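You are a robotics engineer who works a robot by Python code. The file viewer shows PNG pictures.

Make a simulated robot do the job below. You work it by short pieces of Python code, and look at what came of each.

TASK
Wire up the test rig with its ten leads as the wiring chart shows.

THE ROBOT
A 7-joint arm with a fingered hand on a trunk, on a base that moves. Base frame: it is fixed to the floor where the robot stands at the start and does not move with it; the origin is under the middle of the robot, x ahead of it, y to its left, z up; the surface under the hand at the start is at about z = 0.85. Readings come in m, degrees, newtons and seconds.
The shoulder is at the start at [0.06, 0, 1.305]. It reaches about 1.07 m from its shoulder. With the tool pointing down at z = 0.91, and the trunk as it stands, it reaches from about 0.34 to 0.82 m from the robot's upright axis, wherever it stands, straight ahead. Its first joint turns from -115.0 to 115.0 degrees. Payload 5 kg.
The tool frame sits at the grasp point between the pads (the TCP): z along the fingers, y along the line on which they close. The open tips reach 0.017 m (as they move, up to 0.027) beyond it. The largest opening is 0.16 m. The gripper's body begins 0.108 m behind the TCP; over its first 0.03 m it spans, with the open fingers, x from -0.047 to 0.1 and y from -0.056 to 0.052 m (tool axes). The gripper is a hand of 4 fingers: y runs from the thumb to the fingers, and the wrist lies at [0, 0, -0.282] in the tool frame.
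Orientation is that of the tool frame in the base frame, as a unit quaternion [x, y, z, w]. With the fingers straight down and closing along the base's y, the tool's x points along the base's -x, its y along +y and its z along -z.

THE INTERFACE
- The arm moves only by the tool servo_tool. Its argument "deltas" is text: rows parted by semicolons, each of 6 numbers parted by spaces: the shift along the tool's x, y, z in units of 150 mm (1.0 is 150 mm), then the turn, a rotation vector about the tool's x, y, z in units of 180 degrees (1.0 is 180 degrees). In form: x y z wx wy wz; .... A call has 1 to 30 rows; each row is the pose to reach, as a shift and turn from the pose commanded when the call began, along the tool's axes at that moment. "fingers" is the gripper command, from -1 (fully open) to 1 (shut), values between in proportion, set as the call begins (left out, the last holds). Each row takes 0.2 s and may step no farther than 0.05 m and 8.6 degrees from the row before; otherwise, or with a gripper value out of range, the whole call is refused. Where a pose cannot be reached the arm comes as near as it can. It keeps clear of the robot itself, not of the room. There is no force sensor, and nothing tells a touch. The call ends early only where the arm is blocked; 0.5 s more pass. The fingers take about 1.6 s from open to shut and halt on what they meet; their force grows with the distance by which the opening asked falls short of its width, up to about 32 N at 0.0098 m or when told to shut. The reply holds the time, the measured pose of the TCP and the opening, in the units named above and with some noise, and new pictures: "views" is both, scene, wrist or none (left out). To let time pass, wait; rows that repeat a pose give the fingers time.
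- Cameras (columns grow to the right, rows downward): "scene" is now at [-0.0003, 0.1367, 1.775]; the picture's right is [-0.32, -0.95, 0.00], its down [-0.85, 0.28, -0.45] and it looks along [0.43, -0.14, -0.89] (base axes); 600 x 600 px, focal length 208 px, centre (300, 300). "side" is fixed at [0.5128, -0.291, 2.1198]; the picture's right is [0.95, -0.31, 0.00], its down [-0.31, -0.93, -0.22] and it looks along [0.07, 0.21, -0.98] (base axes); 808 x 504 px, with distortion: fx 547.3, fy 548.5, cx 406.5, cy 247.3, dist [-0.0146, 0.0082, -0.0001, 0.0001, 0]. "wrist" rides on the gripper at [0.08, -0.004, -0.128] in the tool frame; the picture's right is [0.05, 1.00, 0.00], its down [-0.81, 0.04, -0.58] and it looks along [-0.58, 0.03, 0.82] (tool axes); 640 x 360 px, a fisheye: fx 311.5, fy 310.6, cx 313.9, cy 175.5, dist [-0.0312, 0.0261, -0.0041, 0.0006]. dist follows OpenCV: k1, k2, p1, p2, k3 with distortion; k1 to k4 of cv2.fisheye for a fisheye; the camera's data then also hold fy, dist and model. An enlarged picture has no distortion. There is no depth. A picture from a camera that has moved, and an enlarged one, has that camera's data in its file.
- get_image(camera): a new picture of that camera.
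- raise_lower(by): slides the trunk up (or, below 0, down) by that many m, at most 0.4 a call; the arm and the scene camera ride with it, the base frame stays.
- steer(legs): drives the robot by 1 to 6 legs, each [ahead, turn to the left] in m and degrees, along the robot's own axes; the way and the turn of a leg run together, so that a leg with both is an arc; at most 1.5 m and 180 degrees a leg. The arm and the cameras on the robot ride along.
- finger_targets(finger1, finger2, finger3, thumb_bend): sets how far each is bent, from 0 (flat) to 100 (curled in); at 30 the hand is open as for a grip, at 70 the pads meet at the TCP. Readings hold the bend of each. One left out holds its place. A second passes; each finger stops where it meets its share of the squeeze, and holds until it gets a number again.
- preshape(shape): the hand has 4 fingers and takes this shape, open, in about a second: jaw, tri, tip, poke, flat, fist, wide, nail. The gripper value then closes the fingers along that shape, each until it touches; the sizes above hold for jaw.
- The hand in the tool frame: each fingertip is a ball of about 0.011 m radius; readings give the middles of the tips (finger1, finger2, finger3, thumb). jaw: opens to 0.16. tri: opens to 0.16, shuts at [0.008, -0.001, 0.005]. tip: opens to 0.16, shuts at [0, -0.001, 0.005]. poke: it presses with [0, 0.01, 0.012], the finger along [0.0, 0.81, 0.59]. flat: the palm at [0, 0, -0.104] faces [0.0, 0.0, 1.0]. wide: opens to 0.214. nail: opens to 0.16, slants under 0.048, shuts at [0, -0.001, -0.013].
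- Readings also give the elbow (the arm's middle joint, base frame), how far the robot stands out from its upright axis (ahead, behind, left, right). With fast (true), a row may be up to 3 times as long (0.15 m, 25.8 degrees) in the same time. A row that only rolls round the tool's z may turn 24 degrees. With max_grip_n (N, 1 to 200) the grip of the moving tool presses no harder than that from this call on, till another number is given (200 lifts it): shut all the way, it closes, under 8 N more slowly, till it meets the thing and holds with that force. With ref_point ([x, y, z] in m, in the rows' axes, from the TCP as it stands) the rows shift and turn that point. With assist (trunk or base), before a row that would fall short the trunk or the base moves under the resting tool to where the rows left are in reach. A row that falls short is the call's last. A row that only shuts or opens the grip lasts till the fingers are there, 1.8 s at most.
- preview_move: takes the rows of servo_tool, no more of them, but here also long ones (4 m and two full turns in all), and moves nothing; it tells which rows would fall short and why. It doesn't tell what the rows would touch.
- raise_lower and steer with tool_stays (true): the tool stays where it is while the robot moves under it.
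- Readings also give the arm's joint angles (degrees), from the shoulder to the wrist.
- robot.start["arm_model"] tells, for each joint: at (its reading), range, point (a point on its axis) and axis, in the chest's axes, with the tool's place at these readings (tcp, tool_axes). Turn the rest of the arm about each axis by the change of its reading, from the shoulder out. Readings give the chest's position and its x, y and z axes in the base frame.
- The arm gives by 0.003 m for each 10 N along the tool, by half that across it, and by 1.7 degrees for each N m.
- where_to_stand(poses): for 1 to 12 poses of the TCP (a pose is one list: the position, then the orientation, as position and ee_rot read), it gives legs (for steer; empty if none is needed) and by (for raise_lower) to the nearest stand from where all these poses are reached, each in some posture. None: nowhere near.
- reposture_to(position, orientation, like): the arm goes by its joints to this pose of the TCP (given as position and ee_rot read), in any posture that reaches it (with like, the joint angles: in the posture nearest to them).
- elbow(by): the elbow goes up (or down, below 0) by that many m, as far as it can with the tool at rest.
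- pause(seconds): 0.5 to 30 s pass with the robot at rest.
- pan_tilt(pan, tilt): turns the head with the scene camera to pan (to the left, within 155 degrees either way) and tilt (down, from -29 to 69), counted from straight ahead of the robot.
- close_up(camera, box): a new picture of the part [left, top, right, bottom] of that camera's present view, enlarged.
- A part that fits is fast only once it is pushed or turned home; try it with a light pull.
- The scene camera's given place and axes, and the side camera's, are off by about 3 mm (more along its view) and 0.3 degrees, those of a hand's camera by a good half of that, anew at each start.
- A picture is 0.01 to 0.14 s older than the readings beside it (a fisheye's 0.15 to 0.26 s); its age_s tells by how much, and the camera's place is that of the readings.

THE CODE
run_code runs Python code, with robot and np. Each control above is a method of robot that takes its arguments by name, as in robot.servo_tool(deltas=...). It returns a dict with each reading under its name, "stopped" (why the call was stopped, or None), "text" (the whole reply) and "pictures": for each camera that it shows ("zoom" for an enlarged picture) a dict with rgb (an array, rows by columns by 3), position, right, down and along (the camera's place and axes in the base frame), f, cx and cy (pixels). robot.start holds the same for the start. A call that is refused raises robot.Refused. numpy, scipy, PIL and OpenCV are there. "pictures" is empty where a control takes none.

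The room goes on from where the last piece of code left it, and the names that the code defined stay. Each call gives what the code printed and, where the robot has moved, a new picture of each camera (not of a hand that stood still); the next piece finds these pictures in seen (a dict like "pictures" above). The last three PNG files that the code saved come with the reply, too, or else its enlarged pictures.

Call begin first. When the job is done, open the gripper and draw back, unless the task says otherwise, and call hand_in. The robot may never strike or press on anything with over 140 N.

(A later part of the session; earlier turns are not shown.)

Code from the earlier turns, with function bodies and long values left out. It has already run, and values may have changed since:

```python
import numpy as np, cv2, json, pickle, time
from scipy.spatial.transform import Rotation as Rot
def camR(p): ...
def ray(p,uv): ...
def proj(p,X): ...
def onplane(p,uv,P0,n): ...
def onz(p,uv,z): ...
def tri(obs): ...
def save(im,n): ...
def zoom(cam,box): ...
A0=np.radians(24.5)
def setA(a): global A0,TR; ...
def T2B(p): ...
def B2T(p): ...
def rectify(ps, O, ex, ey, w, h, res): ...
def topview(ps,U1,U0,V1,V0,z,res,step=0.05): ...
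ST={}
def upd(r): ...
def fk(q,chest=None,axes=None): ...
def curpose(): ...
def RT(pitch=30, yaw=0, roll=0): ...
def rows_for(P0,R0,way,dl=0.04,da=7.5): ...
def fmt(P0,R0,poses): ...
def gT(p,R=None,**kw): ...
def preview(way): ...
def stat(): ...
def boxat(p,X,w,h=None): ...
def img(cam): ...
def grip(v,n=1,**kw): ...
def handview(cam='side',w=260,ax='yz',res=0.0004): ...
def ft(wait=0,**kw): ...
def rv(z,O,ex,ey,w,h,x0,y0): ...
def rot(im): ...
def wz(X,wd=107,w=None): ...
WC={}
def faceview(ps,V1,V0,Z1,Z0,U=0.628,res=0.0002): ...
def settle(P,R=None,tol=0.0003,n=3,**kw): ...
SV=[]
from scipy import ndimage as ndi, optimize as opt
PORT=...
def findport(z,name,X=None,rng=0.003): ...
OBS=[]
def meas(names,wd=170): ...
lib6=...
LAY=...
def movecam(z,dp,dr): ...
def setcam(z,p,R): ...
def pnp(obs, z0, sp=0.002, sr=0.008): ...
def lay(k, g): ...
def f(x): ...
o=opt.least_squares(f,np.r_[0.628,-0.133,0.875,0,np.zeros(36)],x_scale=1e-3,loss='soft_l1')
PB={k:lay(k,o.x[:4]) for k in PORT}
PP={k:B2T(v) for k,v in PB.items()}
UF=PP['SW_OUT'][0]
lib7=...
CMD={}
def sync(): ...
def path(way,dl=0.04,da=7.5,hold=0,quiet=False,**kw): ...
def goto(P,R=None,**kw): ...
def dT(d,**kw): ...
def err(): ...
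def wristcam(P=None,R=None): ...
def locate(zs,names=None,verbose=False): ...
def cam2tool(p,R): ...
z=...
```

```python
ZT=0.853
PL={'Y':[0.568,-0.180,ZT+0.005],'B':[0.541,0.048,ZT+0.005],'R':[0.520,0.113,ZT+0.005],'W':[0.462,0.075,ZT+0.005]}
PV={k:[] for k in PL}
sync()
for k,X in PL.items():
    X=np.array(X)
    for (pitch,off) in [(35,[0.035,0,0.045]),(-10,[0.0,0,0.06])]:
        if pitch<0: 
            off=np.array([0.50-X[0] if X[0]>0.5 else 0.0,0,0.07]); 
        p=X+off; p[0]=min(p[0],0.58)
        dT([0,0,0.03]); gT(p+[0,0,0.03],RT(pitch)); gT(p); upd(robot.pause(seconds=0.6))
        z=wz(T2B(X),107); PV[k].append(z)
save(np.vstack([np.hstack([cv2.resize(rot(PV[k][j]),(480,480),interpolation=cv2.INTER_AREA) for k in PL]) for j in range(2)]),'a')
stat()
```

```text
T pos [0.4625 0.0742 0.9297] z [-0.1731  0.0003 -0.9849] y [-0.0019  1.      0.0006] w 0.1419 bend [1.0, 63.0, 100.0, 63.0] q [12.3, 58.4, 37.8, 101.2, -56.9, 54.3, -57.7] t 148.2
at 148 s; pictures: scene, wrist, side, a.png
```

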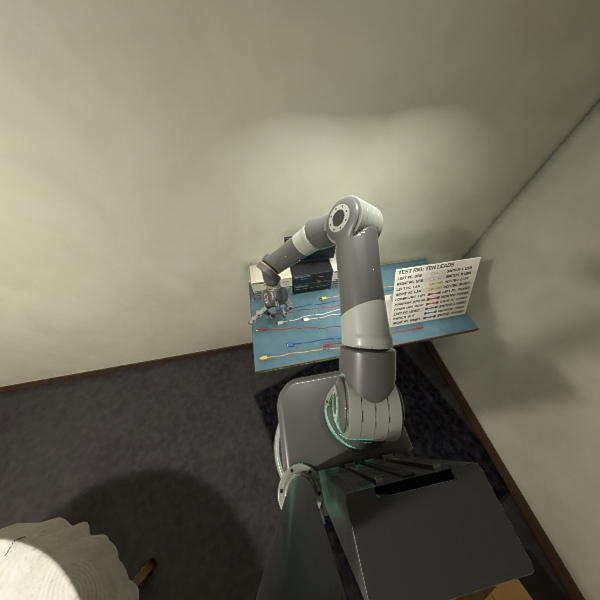

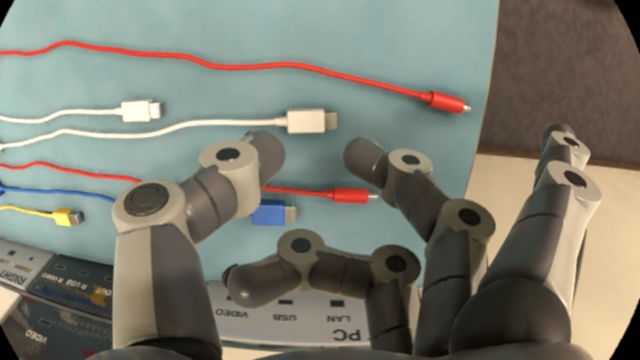

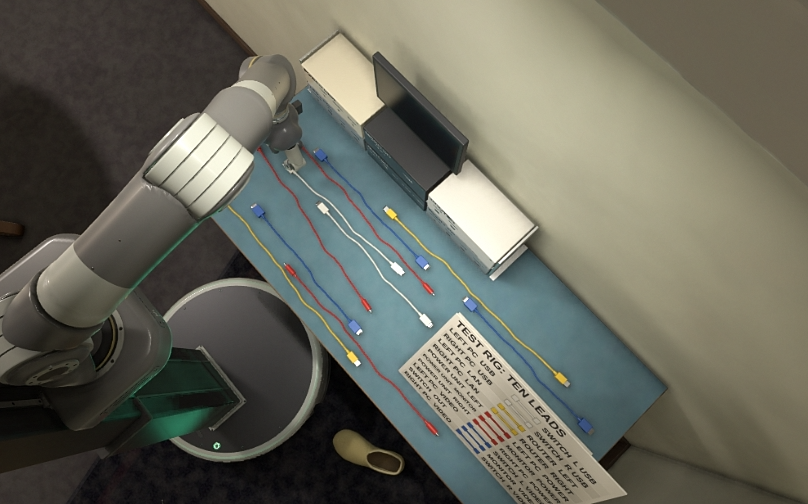

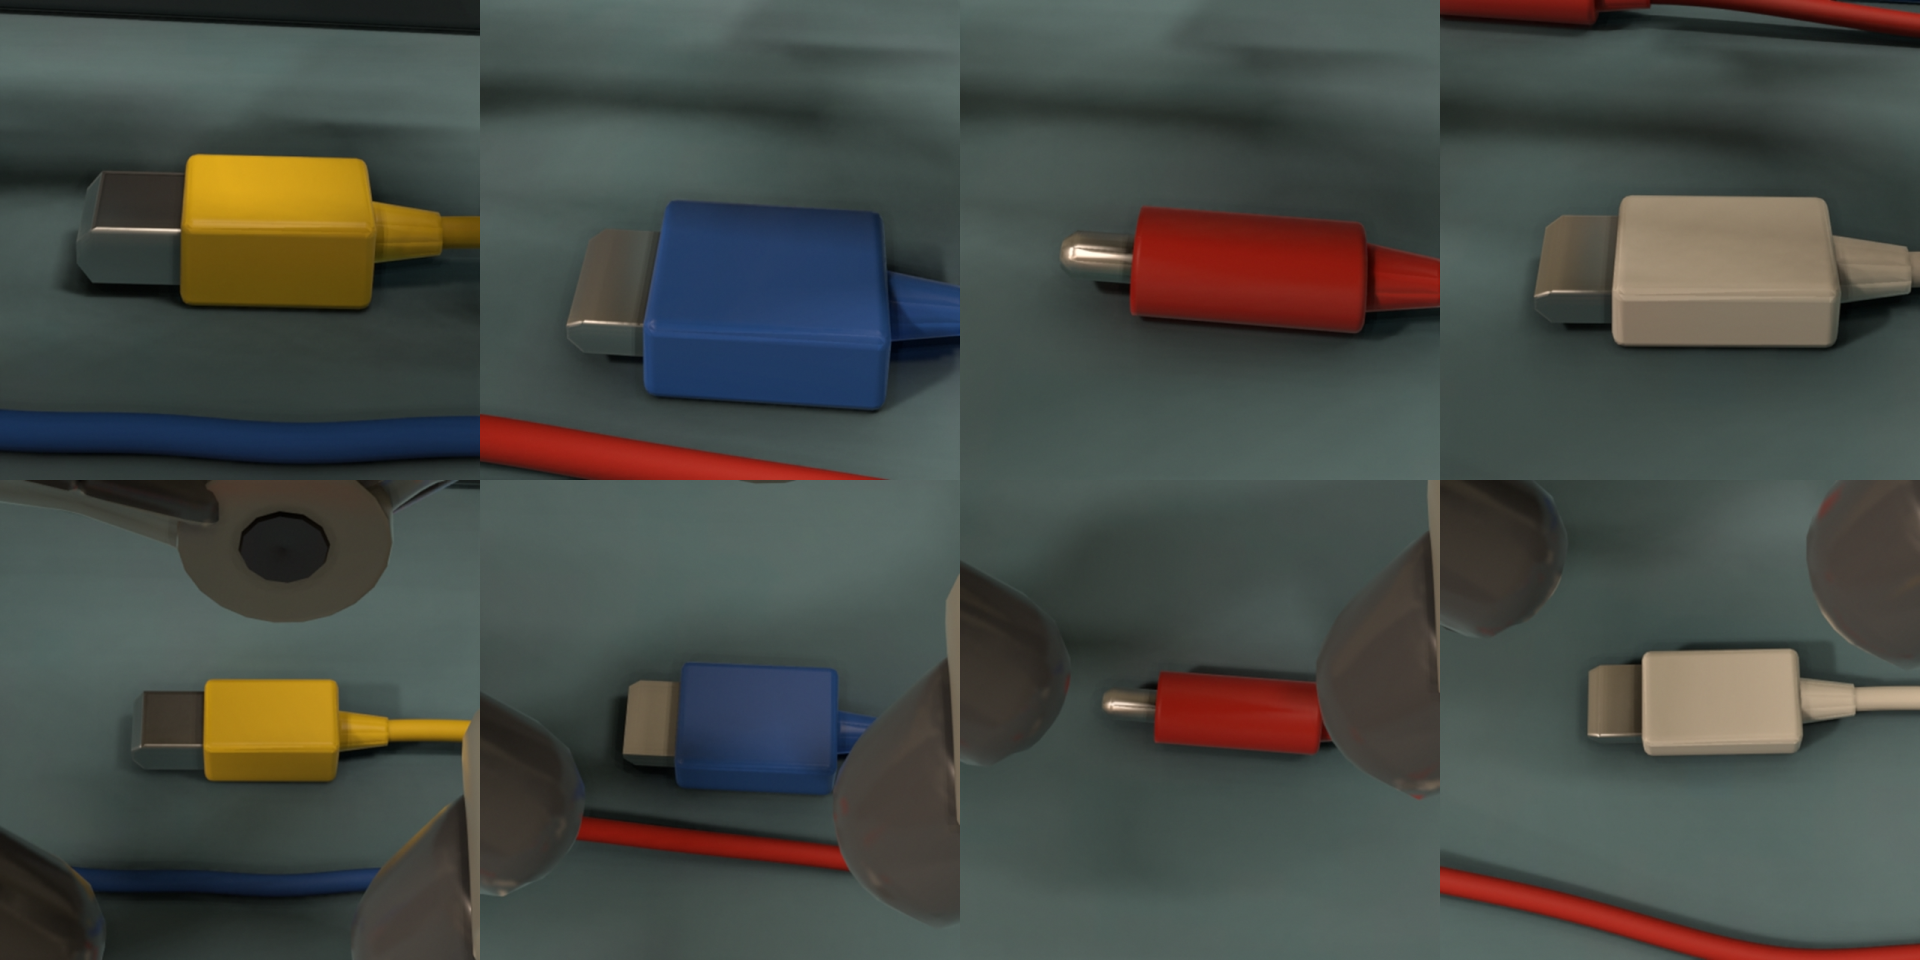

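```python
lib8=r'''
from scipy.spatial import ConvexHull
DIM={'Y':dict(L=22,W=15,H=13,l=12,w=11.7,h=8.2),'B':dict(L=26,W=21,H=11,l=9,w=14,h=4.5),'W':dict(L=26,W=17,H=9,l=9,w=12,h=4.5),'R':dict(L=26,W=12.5,H=12.5,l=9,w=5.5,h=5.5)}
_s=np.array([[np.cos(a)*np.cos(b),np.sin(a)*np.cos(b),np.sin(b)] for a in np.linspace(0,np.pi/2,4) for b in np.linspace(0,np.pi/2,4)])
_sg=np.array([[i,j,k] for i in(-1,1) for j in(-1,1) for k in(-1,1)])
_c=np.array([[0,np.cos(a),np.sin(a)] for a in np.linspace(0,2*np.pi,49)[:-1]])
def rbox(c,hs,r): return np.vstack([np.array(c)+g*(np.array(hs)-r+_s*r) for g in _sg])
def rings(l): return np.vstack([_c*r+[x,0,0] for x,r in l])
def parts(k,d=None):
    d=d or DIM[k]; L,W,H,l,w,h=[d[x] for x in 'LWHlwh']
    if k=='R':
        b=rings([(0,W/2-0.7),(-0.2,W/2-0.2),(-0.7,W/2),(-L+0.7,W/2),(-L+0.2,W/2-0.2),(-L,W/2-0.7)]); t=rings([(0,w/2),(l-1.6,w/2),(l,w/2-1.3)])
    else:
        b=rbox([-L/2,0,0],[L/2,W/2,H/2],1.2); c=1.2
        t=np.array([[x,sy*(w/2-e),sz*(h/2-e)] for x,e in((0,0),(l-1.6,0),(l,c)) for sy in(-1,1) for sz in(-1,1)])
    r=rings([(-L,3.5),(-L-8,2.5)])
    return [b/1000,t/1000,r/1000]
def pj(z,X):
    c=(X-z['position'])@camR(z); return c[:,:2]/c[:,2:]*z['f']+[z['cx'],z['cy']]
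def samples(z,k,P,R,d=None,step=4,balls=()):
    pts=parts(k,d); uv=[pj(z,p@R.T+P) for p in pts]; hs=[ConvexHull(u) for u in uv]
    cx=((z['position']-P)@R)[0]; L=(d or DIM[k])['L']/1000
    out=[]
    for j in (0,1):
        v=hs[j].vertices; carry=0
        for a,b in zip(v,np.roll(v,-1)):
            e=uv[j][b]-uv[j][a]; n=np.linalg.norm(e)
            t=carry
            while t<n:
                out.append((j,a,b,t/n,e[1]/n,-e[0]/n)); t+=step
            carry=t-n
    o=np.array(out); j=o[:,0].astype(int);a=o[:,1].astype(int);b=o[:,2].astype(int);t=o[:,3:4];N=o[:,4:]
    off=np.array([0,len(pts[0])])[j]; a=a+off;b=b+off; al=np.vstack(pts[:2]); X=al[a]*(1-t)+al[b]*t
    U=pj(z,X@R.T+P)
    def ins(i,m): return (U@hs[i].equations[:,:2].T+hs[i].equations[:,2]).max(1)<m
    keep=~ins(2,6)
    keep&=~((j==1)&ins(0,4))
    if cx>0: keep&=~((j==0)&ins(1,3))
    H,W=z['rgb'].shape[:2]; keep&=(U[:,0]>14)&(U[:,0]<W-15)&(U[:,1]>14)&(U[:,1]<H-15)
    for B,r in balls:
        ub=pj(z,B[None])[0]; rb=r/((B-z['position'])@z['along'])*z['f']
        keep&=np.linalg.norm(U-ub,axis=1)>rb
    return dict(a=a[keep],b=b[keep],t=t[keep],N=N[keep],U=U[keep],j=j[keep])
def feat(z,k):
    if 'F'+k not in z:
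        im=cv2.GaussianBlur(z['rgb'].astype(np.float32),(0,0),1.0); z['F'+k]=im
    return z['F'+k]
def colr(im,k):
    R,G,B=im[...,0],im[...,1],im[...,2]
    return {'Y':(R+G)/2-B,'B':B-R,'R':R-G,'W':R-0.25*G}[k]
def search(z,k,s,rng):
    im=feat(z,k); ts=np.arange(-rng-1,rng+1.01,0.5)
    xy=(s['U'][:,None,:]+ts[None,:,None]*s['N'][:,None,:]).astype(np.float32)
    pr=cv2.remap(im,xy[...,0],xy[...,1],cv2.INTER_LINEAR,borderMode=cv2.BORDER_REPLICATE)
    g=(pr[:,:-4]-pr[:,4:])/2; tt=ts[2:-2]
    gb=np.maximum(colr(g,k),0); gt=np.linalg.norm(g,axis=2)/1.7
    G=np.where((s['j']==0)[:,None],gb,gt); Gw=G*np.exp(-0.5*(tt/(rng*0.8))**2)
    i=Gw[:,1:-1].argmax(1)+1; r=np.arange(len(i)); a,b,c=G[r,i-1],G[r,i],G[r,i+1]
    d=tt[i]+0.5*np.clip((a-c)/(2*(a-2*b+c)-1e-6),-1,1)
    w=np.clip((b-1.0)/4,0,1)*np.where(s['j']==0,1,0.7)
    return s['U']+d[:,None]*s['N'],w
def mres(z,k,s,T,P,R,d=None):
    al=np.vstack(parts(k,d)[:2]); X=al[s['a']]*(1-s['t'])+al[s['b']]*s['t']
    return ((pj(z,X@R.T+P)-T)*s['N']).sum(1)
def fitplug(zs,k,P,R,sig=(0.004,0.004,0.004,0.15,0.15,0.15),rngs=(40,25,15,8,5,4),balls=(),prior=None):
    P0,R0=prior or (P.copy(),R.copy()); sig=np.array(sig,float)
    if k=='R': sig[3]=1e-3
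    x=np.r_[R0.T@(P-P0),Rot.from_matrix(R0.T@R).as_rotvec()]
    def pose(x): return P0+R0@x[:3],R0@Rot.from_rotvec(x[3:]).as_matrix()
    for rng in rngs:
        P,R=pose(x); D=[]
        for z in zs:
            sc=min(1,z['f']/np.linalg.norm(P-z['position'])/11000); rg=max(3,rng*sc)
            s=samples(z,k,P,R,balls=balls,step=max(2,4*sc))
            if len(s['U']): D.append((z,s,*search(z,k,s,rg),max(0.6,rg/6)))
        def f(x):
            P,R=pose(x); out=[]
            for z,s,T,w,sg in D:
                r=mres(z,k,s,T,P,R)/sg; out.append(w*np.sign(r)*np.sqrt(np.log1p(r*r))*0.6)
            return np.concatenate(out+[x/sig])
        o=opt.least_squares(f,x,x_scale=[1e-3]*3+[0.05]*3,max_nfev=15); x=o.x
    P,R=pose(x); q=[(np.abs(mres(z,k,s,T,P,R))<1.5)&(w>0.3) for z,s,T,w,sg in D]
    cov=np.linalg.inv(o.jac.T@o.jac)
    return P,R,dict(inl=float(np.concatenate(q).mean()),n=int(np.concatenate(q).sum()),sd=np.sqrt(np.diag(cov))*np.array([1000]*3+[57.3]*3),cost=o.cost)
def overlay(z,k,P,R,d=None,im=None,col=(0,255,0),balls=()):
    im=z['rgb'].copy() if im is None else im
    s=samples(z,k,P,R,d,step=5,balls=balls)
    for u in s['U']: cv2.circle(im,(int(round(u[0]*16)),int(round(u[1]*16))),14,col,-1,cv2.LINE_AA,4)
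    return im
def Ryaw(a): return TR@Rot.from_euler('z',a,degrees=True).as_matrix()
def initmask(z,k,P,R,rad=0.02):
    # shift P across the view so that the body's outline sits on the best patch of its colour
    im=feat(z,k); c=colr(im,k); b=parts(k)[0]; uv=pj(z,b@R.T+P); h=uv[ConvexHull(uv).vertices]
    lo=np.floor(h.min(0))-10; sz=(np.ceil(h.max(0))+10-lo).astype(int)
    T=np.zeros((sz[1],sz[0]),np.float32); cv2.fillConvexPoly(T,np.round(h-lo).astype(np.int32),1.0)
    ring=cv2.dilate(T,np.ones((15,15)))-T; T=T/T.sum()-ring/ring.sum()
    pad=200; cp=cv2.copyMakeBorder(c.astype(np.float32),pad,pad,pad,pad,cv2.BORDER_CONSTANT,value=float(np.median(c)))
    s=cv2.matchTemplate(cp,T,cv2.TM_CCORR); yy,xx=np.mgrid[:s.shape[0],:s.shape[1]]
    dep=(P-z['position'])@z['along']; m=dep/z['f']
    dx=(xx-pad-lo[0])*m;dy=(yy-pad-lo[1])*m; s[np.hypot(dx,dy)>rad]=-1e9
    i=np.unravel_index(s.argmax(),s.shape)
    return P+dx[i]*z['right']+dy[i]*z['down']
'''
open('lib8.py','w').write(lib8); exec(lib8)
ims=[[],[]]
for k in PL:
    d0=DIM[k]; R=Ryaw(90); P=T2B(np.array(PL[k])+[0,d0['L']/2000,0]); zs=PV[k]
    Ps=[initmask(z,k,P,R) for z in zs]
    Pm=tri([(z,pj(z,p[None])[0]) for z,p in zip(zs,Ps)])[0]
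    keys=list('LWHlwh')
    x=np.r_[np.zeros(6),np.zeros(3),[d0[a] for a in keys]]
    def un(x):
        d=dict(zip(keys,x[9:]))
        if k=='R': d['H']=d['W'];d['h']=d['w']
        Rr=R@Rot.from_rotvec(x[3:6]).as_matrix()
        return [Pm+x[:3]+x[6:9],Pm+x[:3]-x[6:9]],Rr,d
    for rng in (30,20,12,8,5,4,3):
        Pp,Rr,d=un(x); D=[]
        for z,p in zip(zs,Pp):
            s=samples(z,k,p,Rr,d); D.append((s,*search(z,k,s,rng)))
        def f(x):
            Pp,Rr,d=un(x); out=[]
            for z,p,(s,T,w) in zip(zs,Pp,D):
                r=mres(z,k,s,T,p,Rr,d)/max(0.6,rng/6); out.append(0.6*w*np.sign(r)*np.sqrt(np.log1p(r*r)))
            return np.concatenate(out+[x[3:5]/0.01,x[6:9]/0.0004,(x[9:]-[d0[a] for a in keys])/2])
        x=opt.least_squares(f,x,x_scale=[1e-3]*3+[0.05]*3+[1e-3]*3+[1]*6,max_nfev=20).x
    Pp,Rr,d=un(x); print(k,{a:round(float(b),2) for a,b in d.items()},B2T(Pm+x[:3]),np.degrees(x[3:6]),x[6:9]*1000,'table',B2T(Pm+x[:3])[2]-d['H']/2000)
    for j in range(2): ims[j].append(cv2.resize(rot(overlay(zs[j],k,Pp[j],Rr,d)),(480,480),interpolation=cv2.INTER_AREA))
save(np.vstack([np.hstack(i) for i in ims]),'a')
```

```text
Y {'L': 23.84, 'W': 14.88, 'H': 12.46, 'l': 12.68, 'w': 11.66, 'h': 8.07} [ 0.5659 -0.1732  0.8599] [-0.1468  0.1345  2.5051] [ 0.2125 -0.026  -0.1368] table 0.8537130520351472
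B {'L': 27.12, 'W': 22.12, 'H': 8.46, 'l': 8.5, 'w': 22.33, 'h': 5.78} [0.5347 0.0562 0.8592] [-0.3573 -3.181  -2.5207] [ 0.4071  0.1234 -0.1635] table 0.854954566737218
R {'L': 27.36, 'W': 11.9, 'H': 11.9, 'l': 8.13, 'w': 0.32, 'h': 0.32} [0.5234 0.1204 0.858 ] [ 0.0113 -0.4156 -1.2655] [-0.307   0.5614  0.0396] table 0.8520533129685798
W {'L': 26.16, 'W': 16.06, 'H': 8.57, 'l': 9.1, 'w': 12.08, 'h': 4.67} [0.4643 0.0821 0.8557] [0.0548 0.413  3.7701] [-0.6209 -0.6296  0.2818] table 0.8513651154135498
at 148 s; pictures: a.png
```

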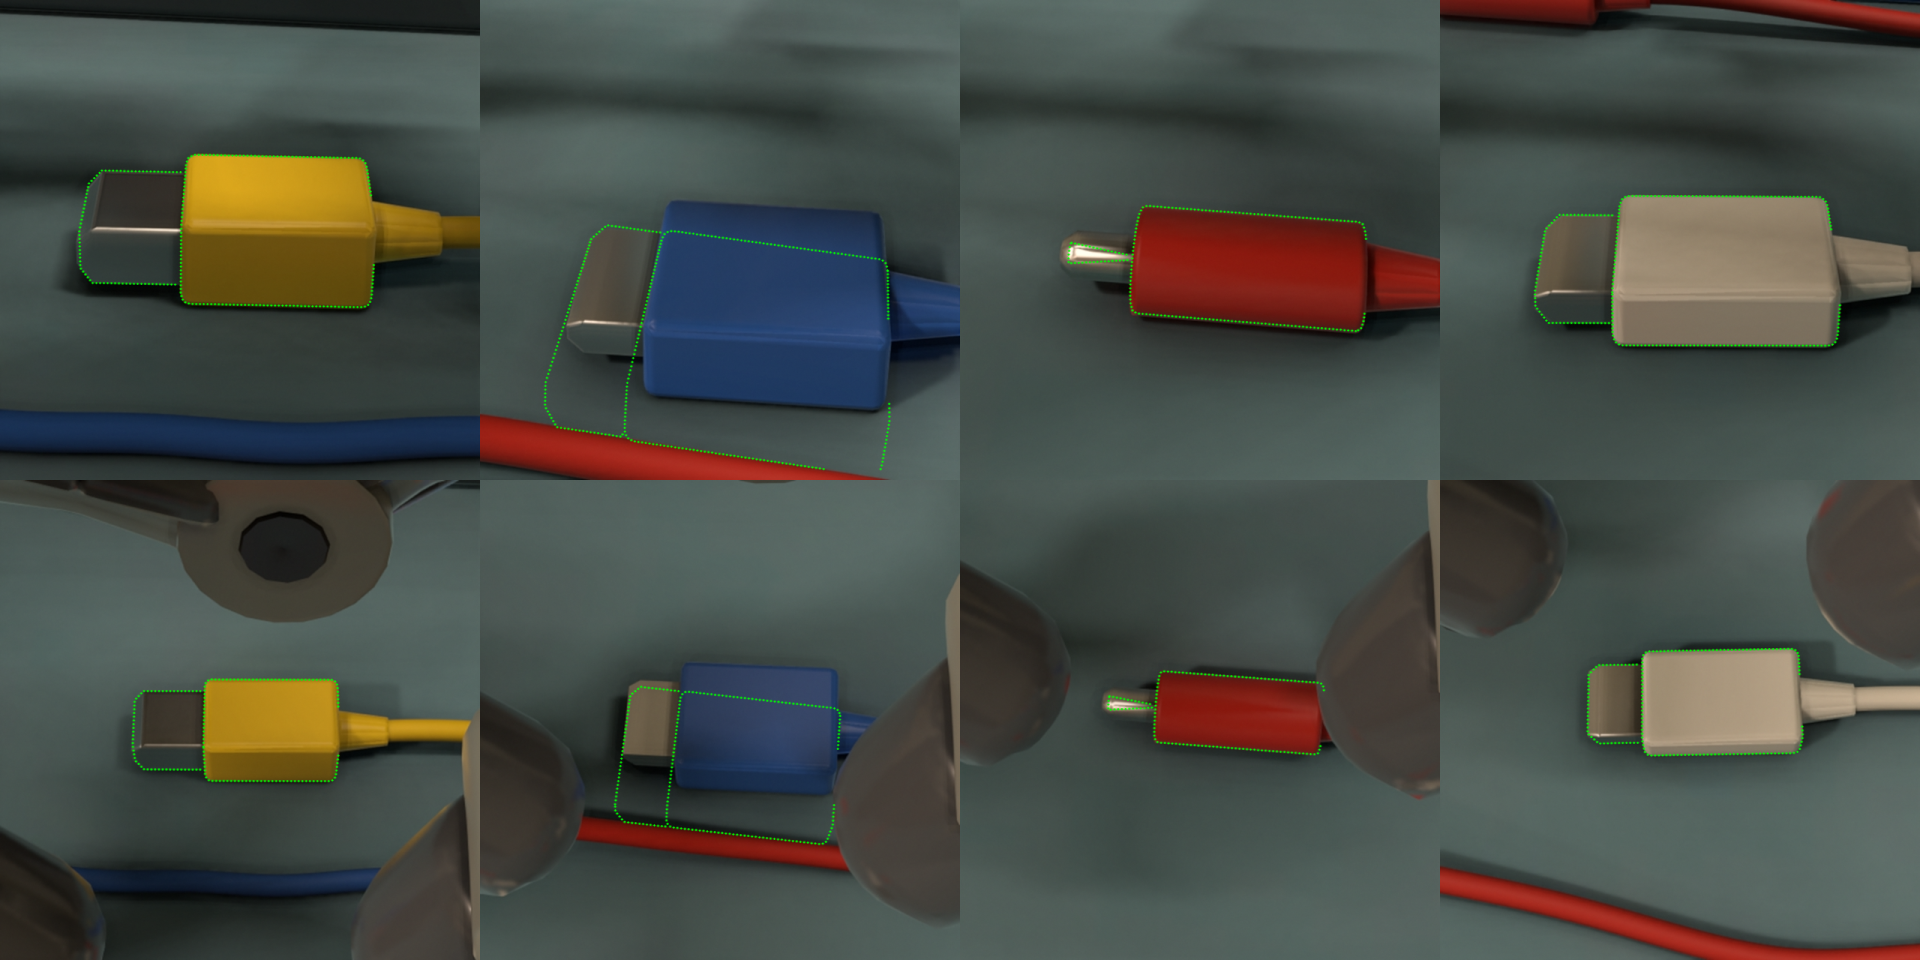

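```python
lib8=lib8.replace("im=feat(z,k); c=colr(im,k); b=parts(k)[0]","im=feat(z,k); c=colr(im,k); c=np.maximum(c,np.median(c)); b=parts(k)[0]")
lib8=lib8.replace("DIM={'Y':dict(L=22,W=15,H=13,l=12,w=11.7,h=8.2),'B':dict(L=26,W=21,H=11,l=9,w=14,h=4.5),'W':dict(L=26,W=17,H=9,l=9,w=12,h=4.5),'R':dict(L=26,W=12.5,H=12.5,l=9,w=5.5,h=5.5)}",
"DIM={'Y':dict(L=24,W=15,H=12.5,l=13,w=11.7,h=8.1),'B':dict(L=27,W=21,H=10.5,l=9,w=14,h=4.5),'W':dict(L=26,W=16,H=8.5,l=9,w=12,h=4.5),'R':dict(L=27.6,W=12,H=12,l=9,w=5.5,h=5.5)}")
open('lib8.py','w').write(lib8); exec(lib8)
k='B'
d0=DIM[k]; R=Ryaw(90); P=T2B(np.array(PL[k])+[0,d0['L']/2000,0]); zs=PV[k]
Ps=[initmask(z,k,P,R) for z in zs]
Pm=tri([(z,pj(z,p[None])[0]) for z,p in zip(zs,Ps)])[0]
x=np.r_[np.zeros(6),np.zeros(3),[d0[a] for a in keys]]
for rng in (20,12,8,5,4,3):
    Pp,Rr,d=un(x); D=[]
    for z,p in zip(zs,Pp):
        s=samples(z,k,p,Rr,d); D.append((s,*search(z,k,s,rng)))
    x=opt.least_squares(f,x,x_scale=[1e-3]*3+[0.05]*3+[1e-3]*3+[1]*6,max_nfev=20).x
Pp,Rr,d=un(x); print(k,{a:round(float(b),2) for a,b in d.items()},B2T(Pm+x[:3]),np.degrees(x[3:6]),x[6:9]*1000,'table',B2T(Pm+x[:3])[2]-d['H']/2000)
o1=[cv2.resize(rot(overlay(zs[j],k,Pp[j],Rr,d)),(360,360),interpolation=cv2.INTER_AREA) for j in range(2)]
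dT([0,0,0.1]); gT([0.45,-0.1,1.1],RT(35))
ims=[]
for sh in ['fist','poke']:
    upd(robot.preshape(shape=sh)); r=upd(robot.pause(seconds=3)); print(sh,r['bend'],r['fingertips'])
    ims.append(rot(img('wrist')))
save(np.vstack([np.hstack([o1[j],ims[j]]) for j in range(2)]),'a'); stat()
```

```text
B {'L': 26.49, 'W': 19.59, 'H': 10.32, 'l': 8.96, 'w': 14.04, 'h': 4.08} [0.5399 0.0556 0.8599] [ 0.2008  0.3487 -0.1291] [-0.3967 -0.2758 -0.0596] table 0.8547455263564567
fist [100.0, 72.0, 100.0, 38.0] [[0.0306, -0.0493, -0.1163], [-0.0005, 0.0003, 0.0094], [-0.0296, -0.0501, -0.1178], [0.0001, -0.0133, 0.0006]]
poke [81.0, 81.0, 81.0, 35.0] [[0.0303, 0.0137, -0.0389], [0.0006, 0.0138, -0.0398], [-0.0305, 0.0143, -0.0399], [0.0004, -0.0004, 0.0037]]
T pos [ 0.4487 -0.1014  1.0991] z [ 0.5741  0.0029 -0.8188] y [0.0011 1.     0.0043] w 0.0 bend [81.0, 81.0, 81.0, 35.0] q [51.1, 19.3, 49.1, 146.0, -152.3, 19.7, 41.6] t 161.1
at 161 s; pictures: scene, wrist, side, a.png
```

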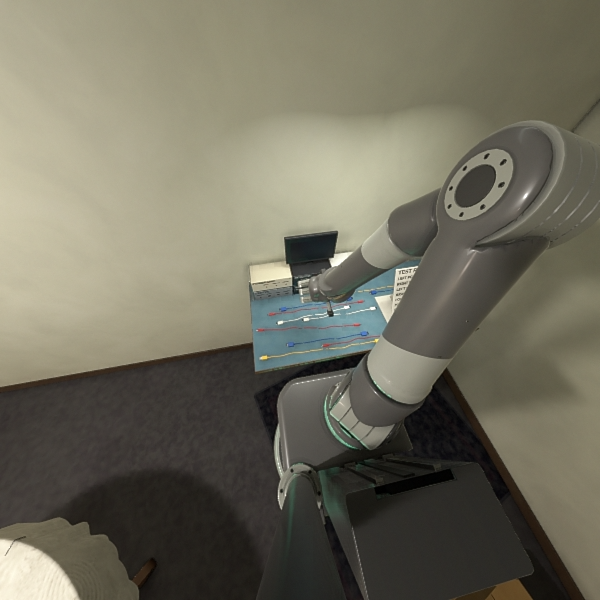

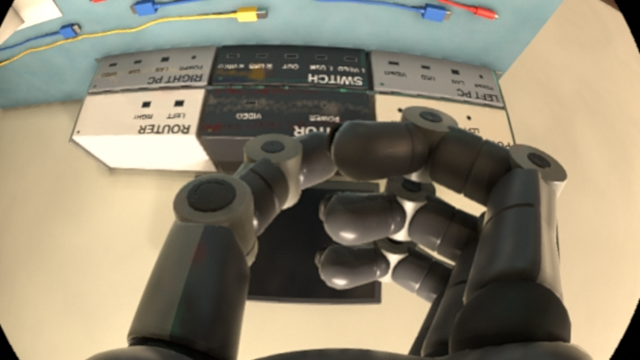

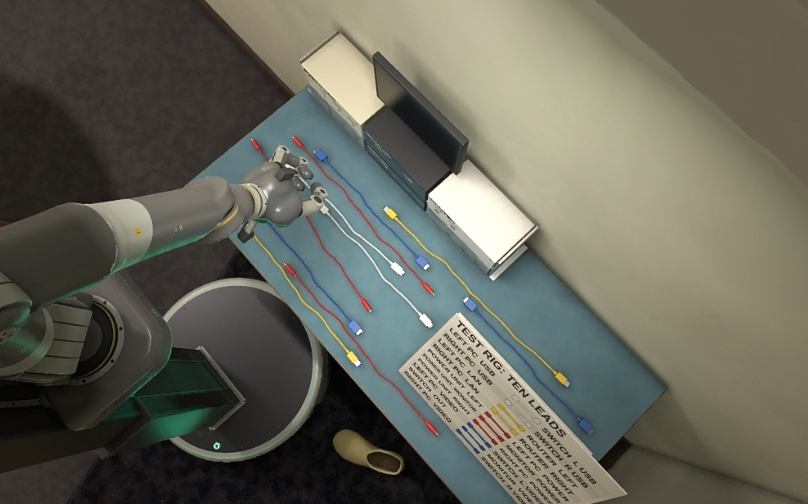

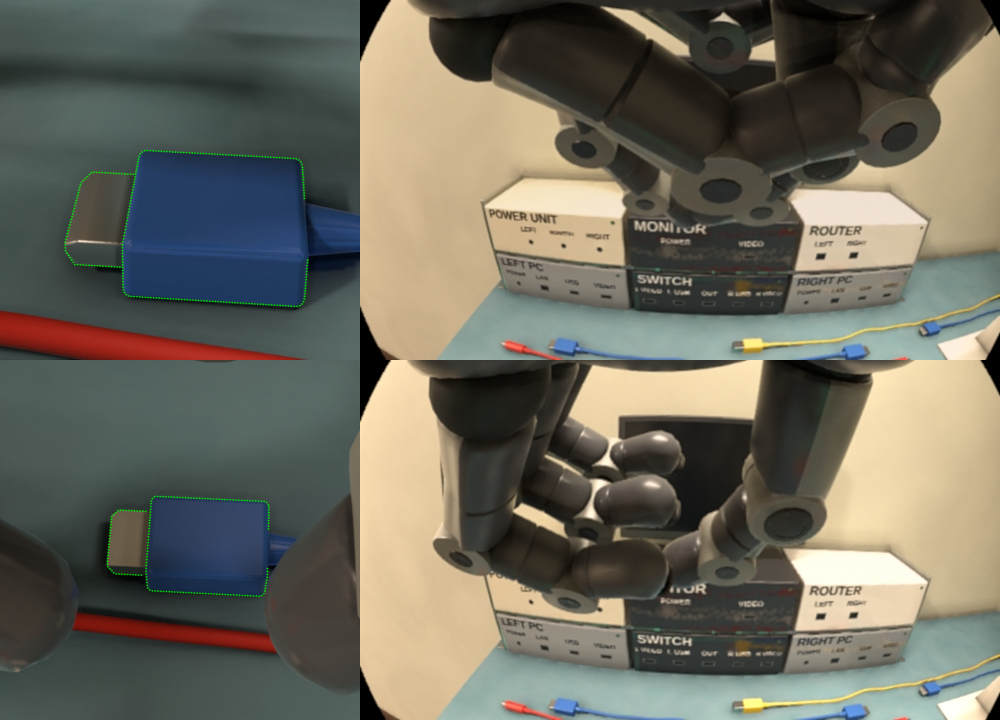

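```python
DIM['B']=dict(L=26.5,W=19.7,H=10.3,l=9,w=14,h=4.3)
upd(robot.preshape(shape='flat')); r=upd(robot.pause(seconds=2)); print('flat',r['bend'],r['fingertips'])
upd(robot.preshape(shape='fist')); 
for i in range(4):
    r=upd(robot.pause(seconds=1)); print('fist',r['bend'],r['fingertips'])
a=rot(img('wrist'))
r=ft(finger1=0,finger2=58,thumb_bend=58); print(r['bend'],r['fingertips'])
for i in range(4):
    r=upd(robot.pause(seconds=1)); print(r['bend'],r['fingertips'])
b=rot(img('wrist')); save(np.vstack([a,b]),'a')
```

```text
flat [64.0, 50.0, 64.0, 22.0] [[0.0292, 0.011, 0.0176], [-0.0002, 0.0422, 0.0202], [-0.0296, 0.0109, 0.0169], [0.0006, 0.0254, 0.0014]]
fist [100.0, 72.0, 100.0, 38.0] [[0.0296, -0.0498, -0.1163], [0.0001, -0.0001, 0.0099], [-0.0298, -0.0498, -0.1184], [0.0, -0.0123, 0.0]]
fist [100.0, 72.0, 100.0, 38.0] [[0.0296, -0.0498, -0.1163], [0.0001, -0.0001, 0.0099], [-0.0298, -0.0498, -0.1184], [0.0, -0.0123, 0.0]]
fist [100.0, 72.0, 100.0, 38.0] [[0.0296, -0.0498, -0.1163], [0.0001, -0.0001, 0.0099], [-0.0298, -0.0498, -0.1184], [0.0, -0.0123, 0.0]]
fist [100.0, 72.0, 100.0, 38.0] [[0.0296, -0.0498, -0.1163], [0.0001, -0.0001, 0.0099], [-0.0298, -0.0498, -0.1184], [0.0, -0.0123, 0.0]]
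[100.0, 72.0, 100.0, 58.0] [[0.0302, -0.0579, -0.0751], [0.0002, 0.0073, 0.0046], [-0.0304, -0.0499, -0.1191], [-0.0002, -0.0271, -0.0048]]
[93.0, 57.0, 100.0, 58.0] [[0.0297, -0.0405, -0.0276], [-0.0001, 0.0361, 0.0054], [-0.0304, -0.0499, -0.1191], [-0.0001, -0.028, -0.0037]]
[72.0, 57.0, 100.0, 58.0] [[0.0301, 0.0031, 0.0069], [-0.0001, 0.0361, 0.0054], [-0.0304, -0.0499, -0.1191], [-0.0001, -0.028, -0.0037]]
[43.0, 57.0, 100.0, 58.0] [[0.0308, 0.0612, 0.0144], [-0.0001, 0.0361, 0.0054], [-0.0304, -0.0499, -0.1191], [-0.0001, -0.028, -0.0037]]
[8.0, 57.0, 100.0, 58.0] [[0.0296, 0.1162, -0.0068], [-0.0001, 0.0361, 0.0054], [-0.0304, -0.0499, -0.1191], [-0.0001, -0.028, -0.0037]]
at 174 s; pictures: scene, wrist, side, a.png
```

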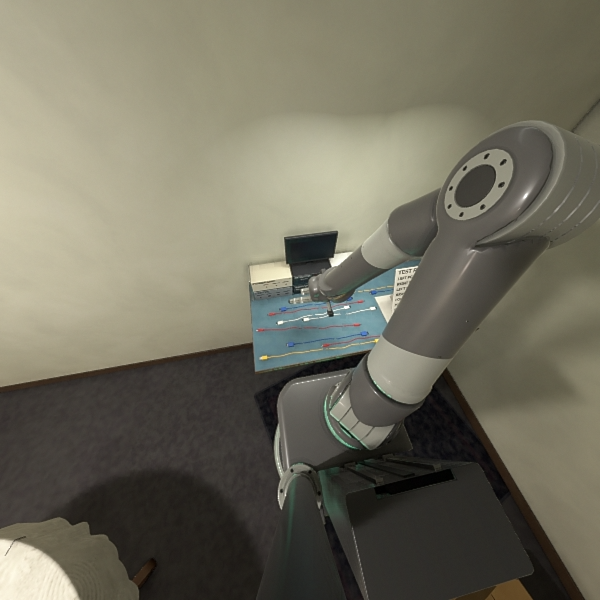

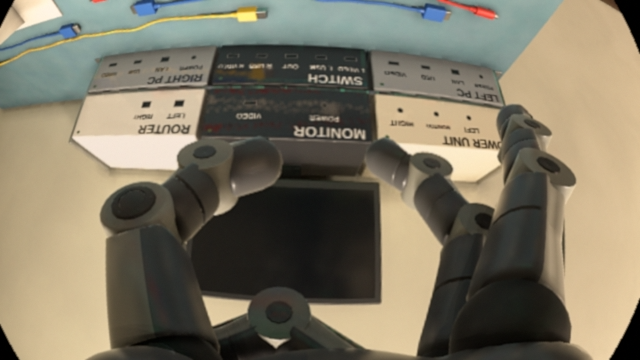

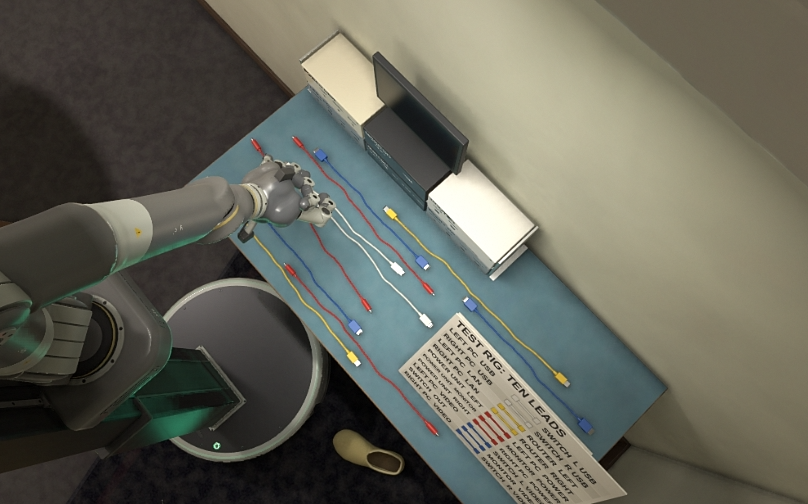

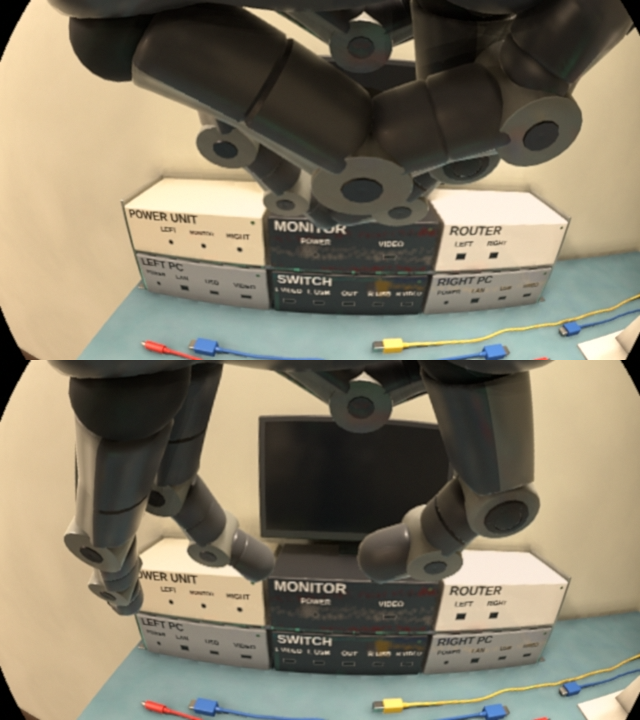

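```python
for tb in [40,58,62,66]:
    r=ft(1,thumb_bend=tb,finger2=max(tb,58)); print(r['bend'],r['fingertips'])
r=ft(1,thumb_bend=60,finger2=60); print(r['bend'],r['fingertips'])
save(rot(img('wrist')),'a')
```

```text
[0.0, 57.0, 100.0, 37.0] [[0.0306, 0.1258, -0.0162], [-0.0001, 0.0361, 0.0054], [-0.0304, -0.0499, -0.1191], [-0.0001, -0.0638, 0.002]]
[0.0, 57.0, 100.0, 58.0] [[0.0306, 0.1258, -0.0162], [-0.0001, 0.0361, 0.0054], [-0.0304, -0.0499, -0.1191], [-0.0005, -0.0281, -0.0043]]
[0.0, 62.0, 100.0, 63.0] [[0.0306, 0.1258, -0.0162], [0.0002, 0.0265, 0.0064], [-0.0304, -0.0499, -0.1191], [0.0002, -0.0197, -0.0048]]
[0.0, 66.0, 100.0, 67.0] [[0.0306, 0.1258, -0.0162], [0.0002, 0.0194, 0.0051], [-0.0304, -0.0499, -0.1191], [-0.0001, -0.0119, -0.005]]
[0.0, 60.0, 100.0, 61.0] [[0.0306, 0.1258, -0.0162], [-0.0003, 0.0298, 0.0062], [-0.0304, -0.0499, -0.1191], [-0.0004, -0.0225, -0.0052]]
at 184 s; pictures: scene, wrist, side, a.png
```

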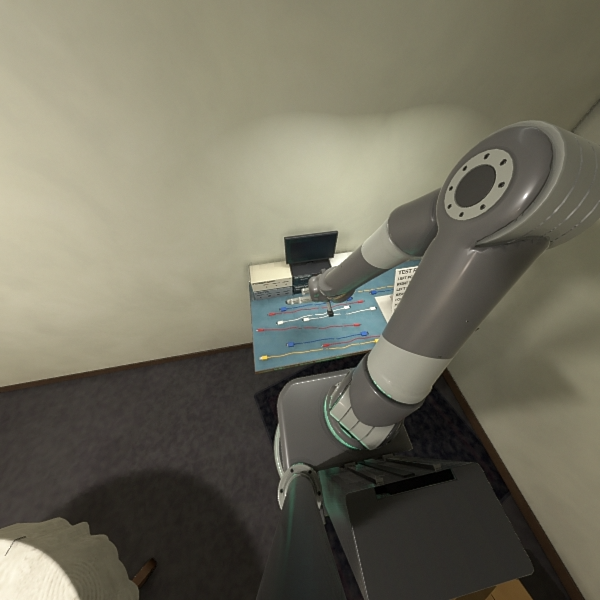

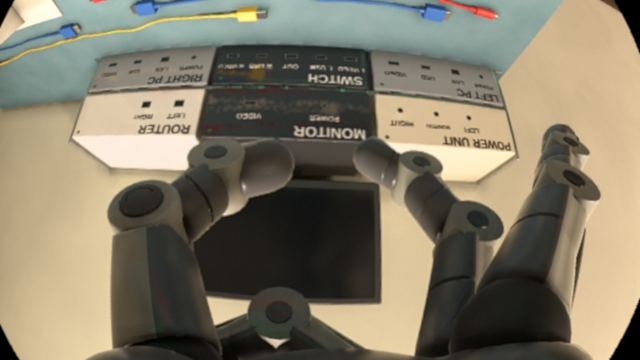

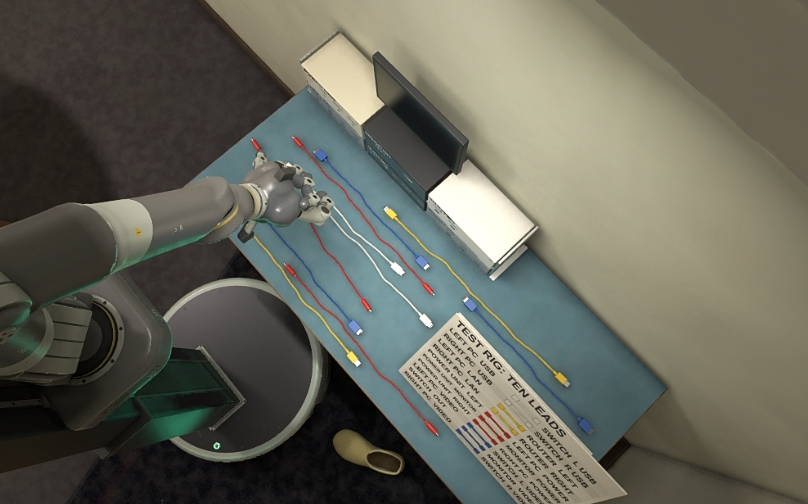

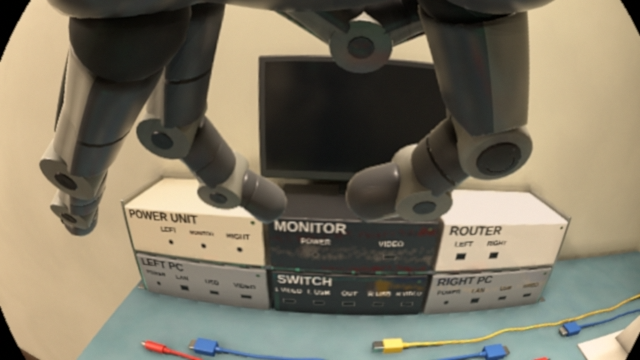

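```python
lib9=r'''
TH=33.0; ZT=0.8535
PIN=np.array([0,-0.001,0.005])
def bend_for(gap): return 70-(gap-0.002)/0.0038
def hand_ready(gap=0.024):
    upd(robot.preshape(shape='tip')); b=bend_for(gap)
    r=ft(4,finger1=0,finger3=100,finger2=b,thumb_bend=b); return r
def setgap(gap,wait=0.0):
    b=bend_for(gap); return ft(wait,finger2=b,thumb_bend=b)
def tips():
    f=np.array(ST['fingertips']); return f[1],f[3]
def pin2tcp(G,R): return G-R@PIN
def heading(R):
    x=TR.T@R[:,0]; return np.degrees(np.arctan2(x[1],x[0]))
def ypr(R): return Rot.from_matrix(TR.T@R).as_euler('ZYX',degrees=True)
def ballsB(z,rr=1.0):
    P,R=cam2tool(z['position'],camR(z)); a,b=tips()
    return [(P+R@a,0.0106*rr),(P+R@b,0.012*rr)]
def totool(z,P,R):
    Pt,Rt=cam2tool(z['position'],camR(z)); return Rt.T@(P-Pt),Rt.T@R
def fromtool(p,r,P=None,R=None):
    if P is None: P,R=curpose()
    return P+R@p,R@r
def look(k,P,R,init=0.015,flat=False,wd=107,name='a',sig=None,rngs=None):
    # fit a plug near (P,R) in a fresh wrist zoom
    z=wz(P-R[:,0]*0.012,wd)
    if init: P=initmask(z,k,P,R,init)
    sig=sig or ((0.004,0.004,0.003,0.03,0.03,0.2) if flat else (0.004,0.004,0.004,0.15,0.15,0.15))
    b=ballsB(z)
    P,R,q=fitplug([z],k,P,R,sig=sig,balls=b,**({'rngs':rngs} if rngs else {}))
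    q['im']=rot(overlay(z,k,P,R,balls=b)); q['z']=z
    if name: save(q['im'],name)
    print('plug',k,'T',B2T(P),'ypr',ypr(R).round(1),'inl %.2f n %d'%(q['inl'],q['n']),'sd',q['sd'].round(2))
    return P,R,q
def grasp_pose(P,R,g,th=None,h=0.011,roll=0):
    hd=heading(R); Rh=RT(TH if th is None else th,hd,roll); G=P-Ryaw(hd)[:,0]*g; G[2]=ZT+h
    return pin2tcp(G,Rh),Rh
'''
open('lib9.py','w').write(lib9); exec(lib9)
r=hand_ready(0.024); print(r['bend'],r['fingertips'])
sync()
k='R'; Pp=T2B([0.5234,0.1204,0.8595]); Rp=Ryaw(89)
Pg,Rg=grasp_pose(Pp,Rp,0.019)
print(preview([(Pg+[0,0,0.1],Rg),(Pg,Rg)]))
path([(Pg+[0,0,0.12],Rg)]); stat(); print(B2T(ST['elbow']))
path([(Pg+[0,0,0.025],Rg)]); upd(robot.pause(seconds=0.5)); stat(); print(err())
Pp,Rp,q=look(k,Pp,Rp,flat=True)
```

```text
[0.0, 64.0, 98.0, 64.0] [[0.0296, 0.1264, -0.0147], [0.0005, 0.0235, 0.0054], [-0.0303, -0.026, -0.0482], [0.0001, -0.0253, 0.0047]]
every row is in reach
fingertips at the last pose, as now bent (base frame): [[0.333, 0.224, 0.865], [0.413, 0.299, 0.864], [0.459, 0.314, 0.926], [0.457, 0.317, 0.866]]
T pos [0.5227 0.099  0.9901] z [ 0.0048  0.5448 -0.8386] y [-0.9999  0.0108  0.0013] w 0.1394 bend [0.0, 64.0, 100.0, 64.0] q [16.3, 50.2, 24.4, 103.9, -142.1, -37.1, -15.3] t 193.1
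[ 0.2934 -0.1556  1.5286]
T pos [0.5199 0.1    0.8948] z [ 0.011   0.5399 -0.8417] y [-0.9999  0.0141 -0.0041] w 0.1394 bend [0.0, 64.0, 100.0, 64.0] q [13.5, 61.2, 20.8, 99.9, -137.8, -30.4, -27.0] t 194.9
(array([-2.1242,  1.3181,  1.1066]), array([-0.3195, -0.2276,  0.192 ]))
plug R T [0.5208 0.1214 0.858 ] ypr [88.4  0.3 -0. ] inl 0.97 n 187 sd [0.24 0.02 0.14 0.06 0.21 0.06]
at 195 s; pictures: scene, wrist, side, a.png
```

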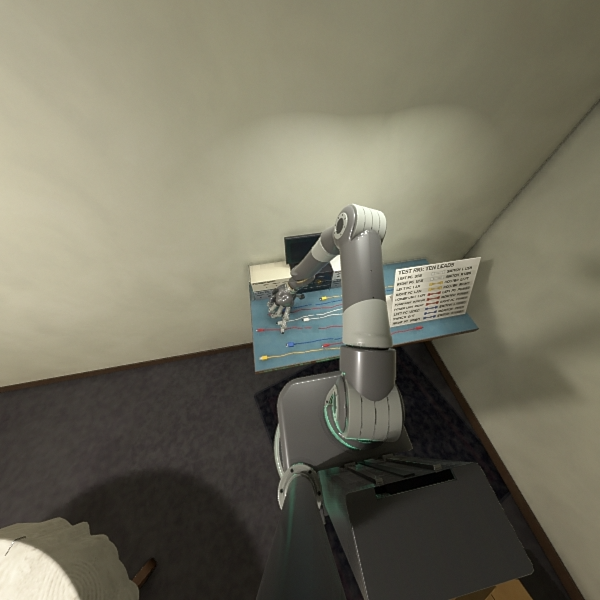

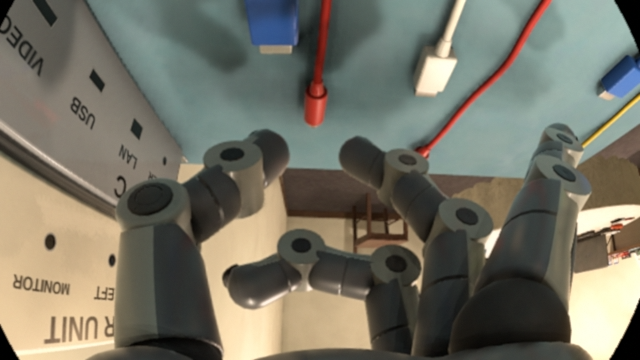

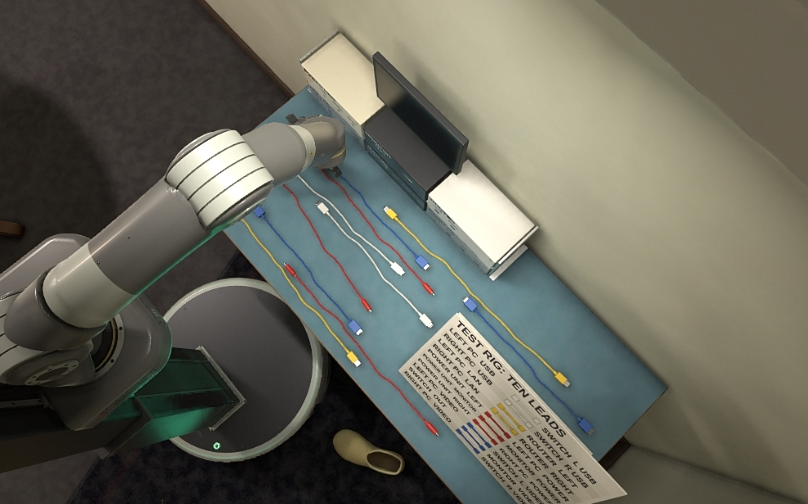

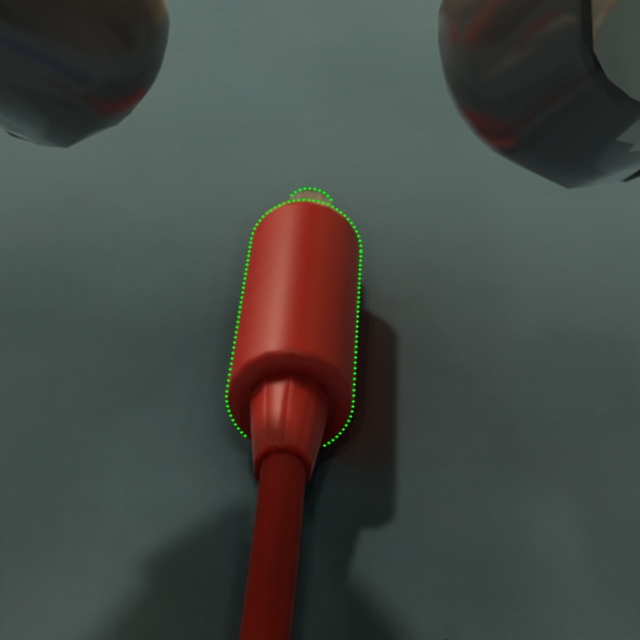

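```python
lib10=r'''
def pinrel(q,P,R):
    # the pinch point in the plug's level frame (mm): along, left, up
    z=q['z']; Pt,Rt=cam2tool(z['position'],camR(z)); G=Pt+Rt@PIN
    return Ryaw(heading(R)).T@(G-P)*1000
def toplug(q,P,R,want,th=None,roll=0,turn=True,**kw):
    d=(np.array(want,float)-pinrel(q,P,R))/1000; hd=heading(R)
    G=CMD['P']+CMD['R']@PIN+Ryaw(hd)@d
    Rn=CMD['R']
    if turn:
        z=q['z']; Rt=cam2tool(z['position'],camR(z))[1]
        Rn=RT(TH if th is None else th,hd,roll)@Rt.T@CMD['R']
    return goto(pin2tcp(G,Rn),Rn,hold=1,**kw)
def rest(t=0.5): return upd(robot.pause(seconds=t))
'''
open('lib10.py','w').write(lib10); exec(lib10)
print(pinrel(q,Pp,Rp))
toplug(q,Pp,Rp,[-19,0,13]); rest()
Pp,Rp,q=look(k,Pp,Rp,flat=True,init=0.004); print(pinrel(q,Pp,Rp))
for i in range(6):
    dT([0,0,-0.0015],hold=1); rest()
    Pp,Rp,q=look(k,Pp,Rp,flat=True,init=0.004); print(i,pinrel(q,Pp,Rp),err(),ST['fingertips'])
```

```text
[-20.4484  -0.2198  33.7241]
plug R T [0.5219 0.1218 0.858 ] ypr [88.3 -0.2 -0. ] inl 0.96 n 161 sd [0.29 0.02 0.13 0.06 0.2  0.07]
[-19.2993  -0.9893  12.8339]
plug R T [0.5217 0.1217 0.8587] ypr [88.4 -0.2 -0. ] inl 0.98 n 161 sd [0.28 0.02 0.12 0.06 0.2  0.06]
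0 [-19.2761  -1.2905  10.9722] (array([-0.7688,  1.4368, -0.0582]), array([-0.3239,  0.0444,  0.3687])) [[0.0296, 0.1264, -0.0147], [0.0005, 0.0235, 0.0054], [-0.0293, -0.0247, -0.0532], [0.0001, -0.0253, 0.0047]]
plug R T [0.5205 0.1232 0.8577] ypr [88.3 -0.4 -0. ] inl 1.00 n 160 sd [0.3  0.02 0.13 0.06 0.2  0.07]
1 [-19.7842  -2.3648   9.0461] (array([ 0.3713, -0.1726, -0.0582]), array([-0.3239,  0.0444,  0.3687])) [[0.0296, 0.1264, -0.0147], [0.0005, 0.0235, 0.0054], [-0.0293, -0.0247, -0.0532], [0.0001, -0.0253, 0.0047]]
plug R T [0.5202 0.1231 0.8577] ypr [88.3 -0.4 -0. ] inl 1.00 n 160 sd [0.3  0.02 0.13 0.06 0.2  0.07]
2 [-19.8269  -2.3083   9.0014] (array([ 0.0658, -0.3641,  1.4418]), array([-0.3591, -0.1068,  0.3232])) [[0.0296, 0.1264, -0.0147], [0.0005, 0.0235, 0.0054], [-0.0293, -0.0247, -0.0532], [-0.0009, -0.0247, 0.0046]]
plug R T [0.5211 0.122  0.8578] ypr [88.3 -0.3 -0. ] inl 1.00 n 159 sd [0.3  0.02 0.13 0.06 0.2  0.07]
3 [-19.6089  -2.2071   8.4846] (array([ 0.1479, -0.1817,  2.4418]), array([-0.2256, -0.321 ,  0.3598])) [[0.0296, 0.1264, -0.0147], [0.0005, 0.0235, 0.0054], [-0.0293, -0.0247, -0.0532], [-0.0009, -0.0247, 0.0046]]
plug R T [0.5216 0.1213 0.8587] ypr [88.3 -0.3 -0. ] inl 1.00 n 159 sd [0.3  0.02 0.12 0.06 0.2  0.07]
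4 [-19.163   -2.0032   7.8115] (array([0.9412, 0.1193, 4.4418]), array([-0.1095, -0.5073,  0.305 ])) [[0.0296, 0.1264, -0.0147], [0.0005, 0.0235, 0.0054], [-0.0293, -0.0247, -0.0532], [0.0004, -0.0237, 0.0046]]
plug R T [0.5243 0.1211 0.8597] ypr [88.3 -0.4 -0. ] inl 1.00 n 159 sd [0.29 0.02 0.12 0.06 0.2  0.07]
5 [-20.0835  -2.9721   8.5131] (array([ 2.259 , -0.3639,  7.8418]), array([-0.2629, -0.823 ,  0.0436])) [[0.0296, 0.1264, -0.0147], [-0.0003, 0.0241, 0.0073], [-0.0293, -0.0247, -0.0532], [0.0007, -0.0216, 0.0067]]
at 203 s; pictures: scene, wrist, side, a.png
```

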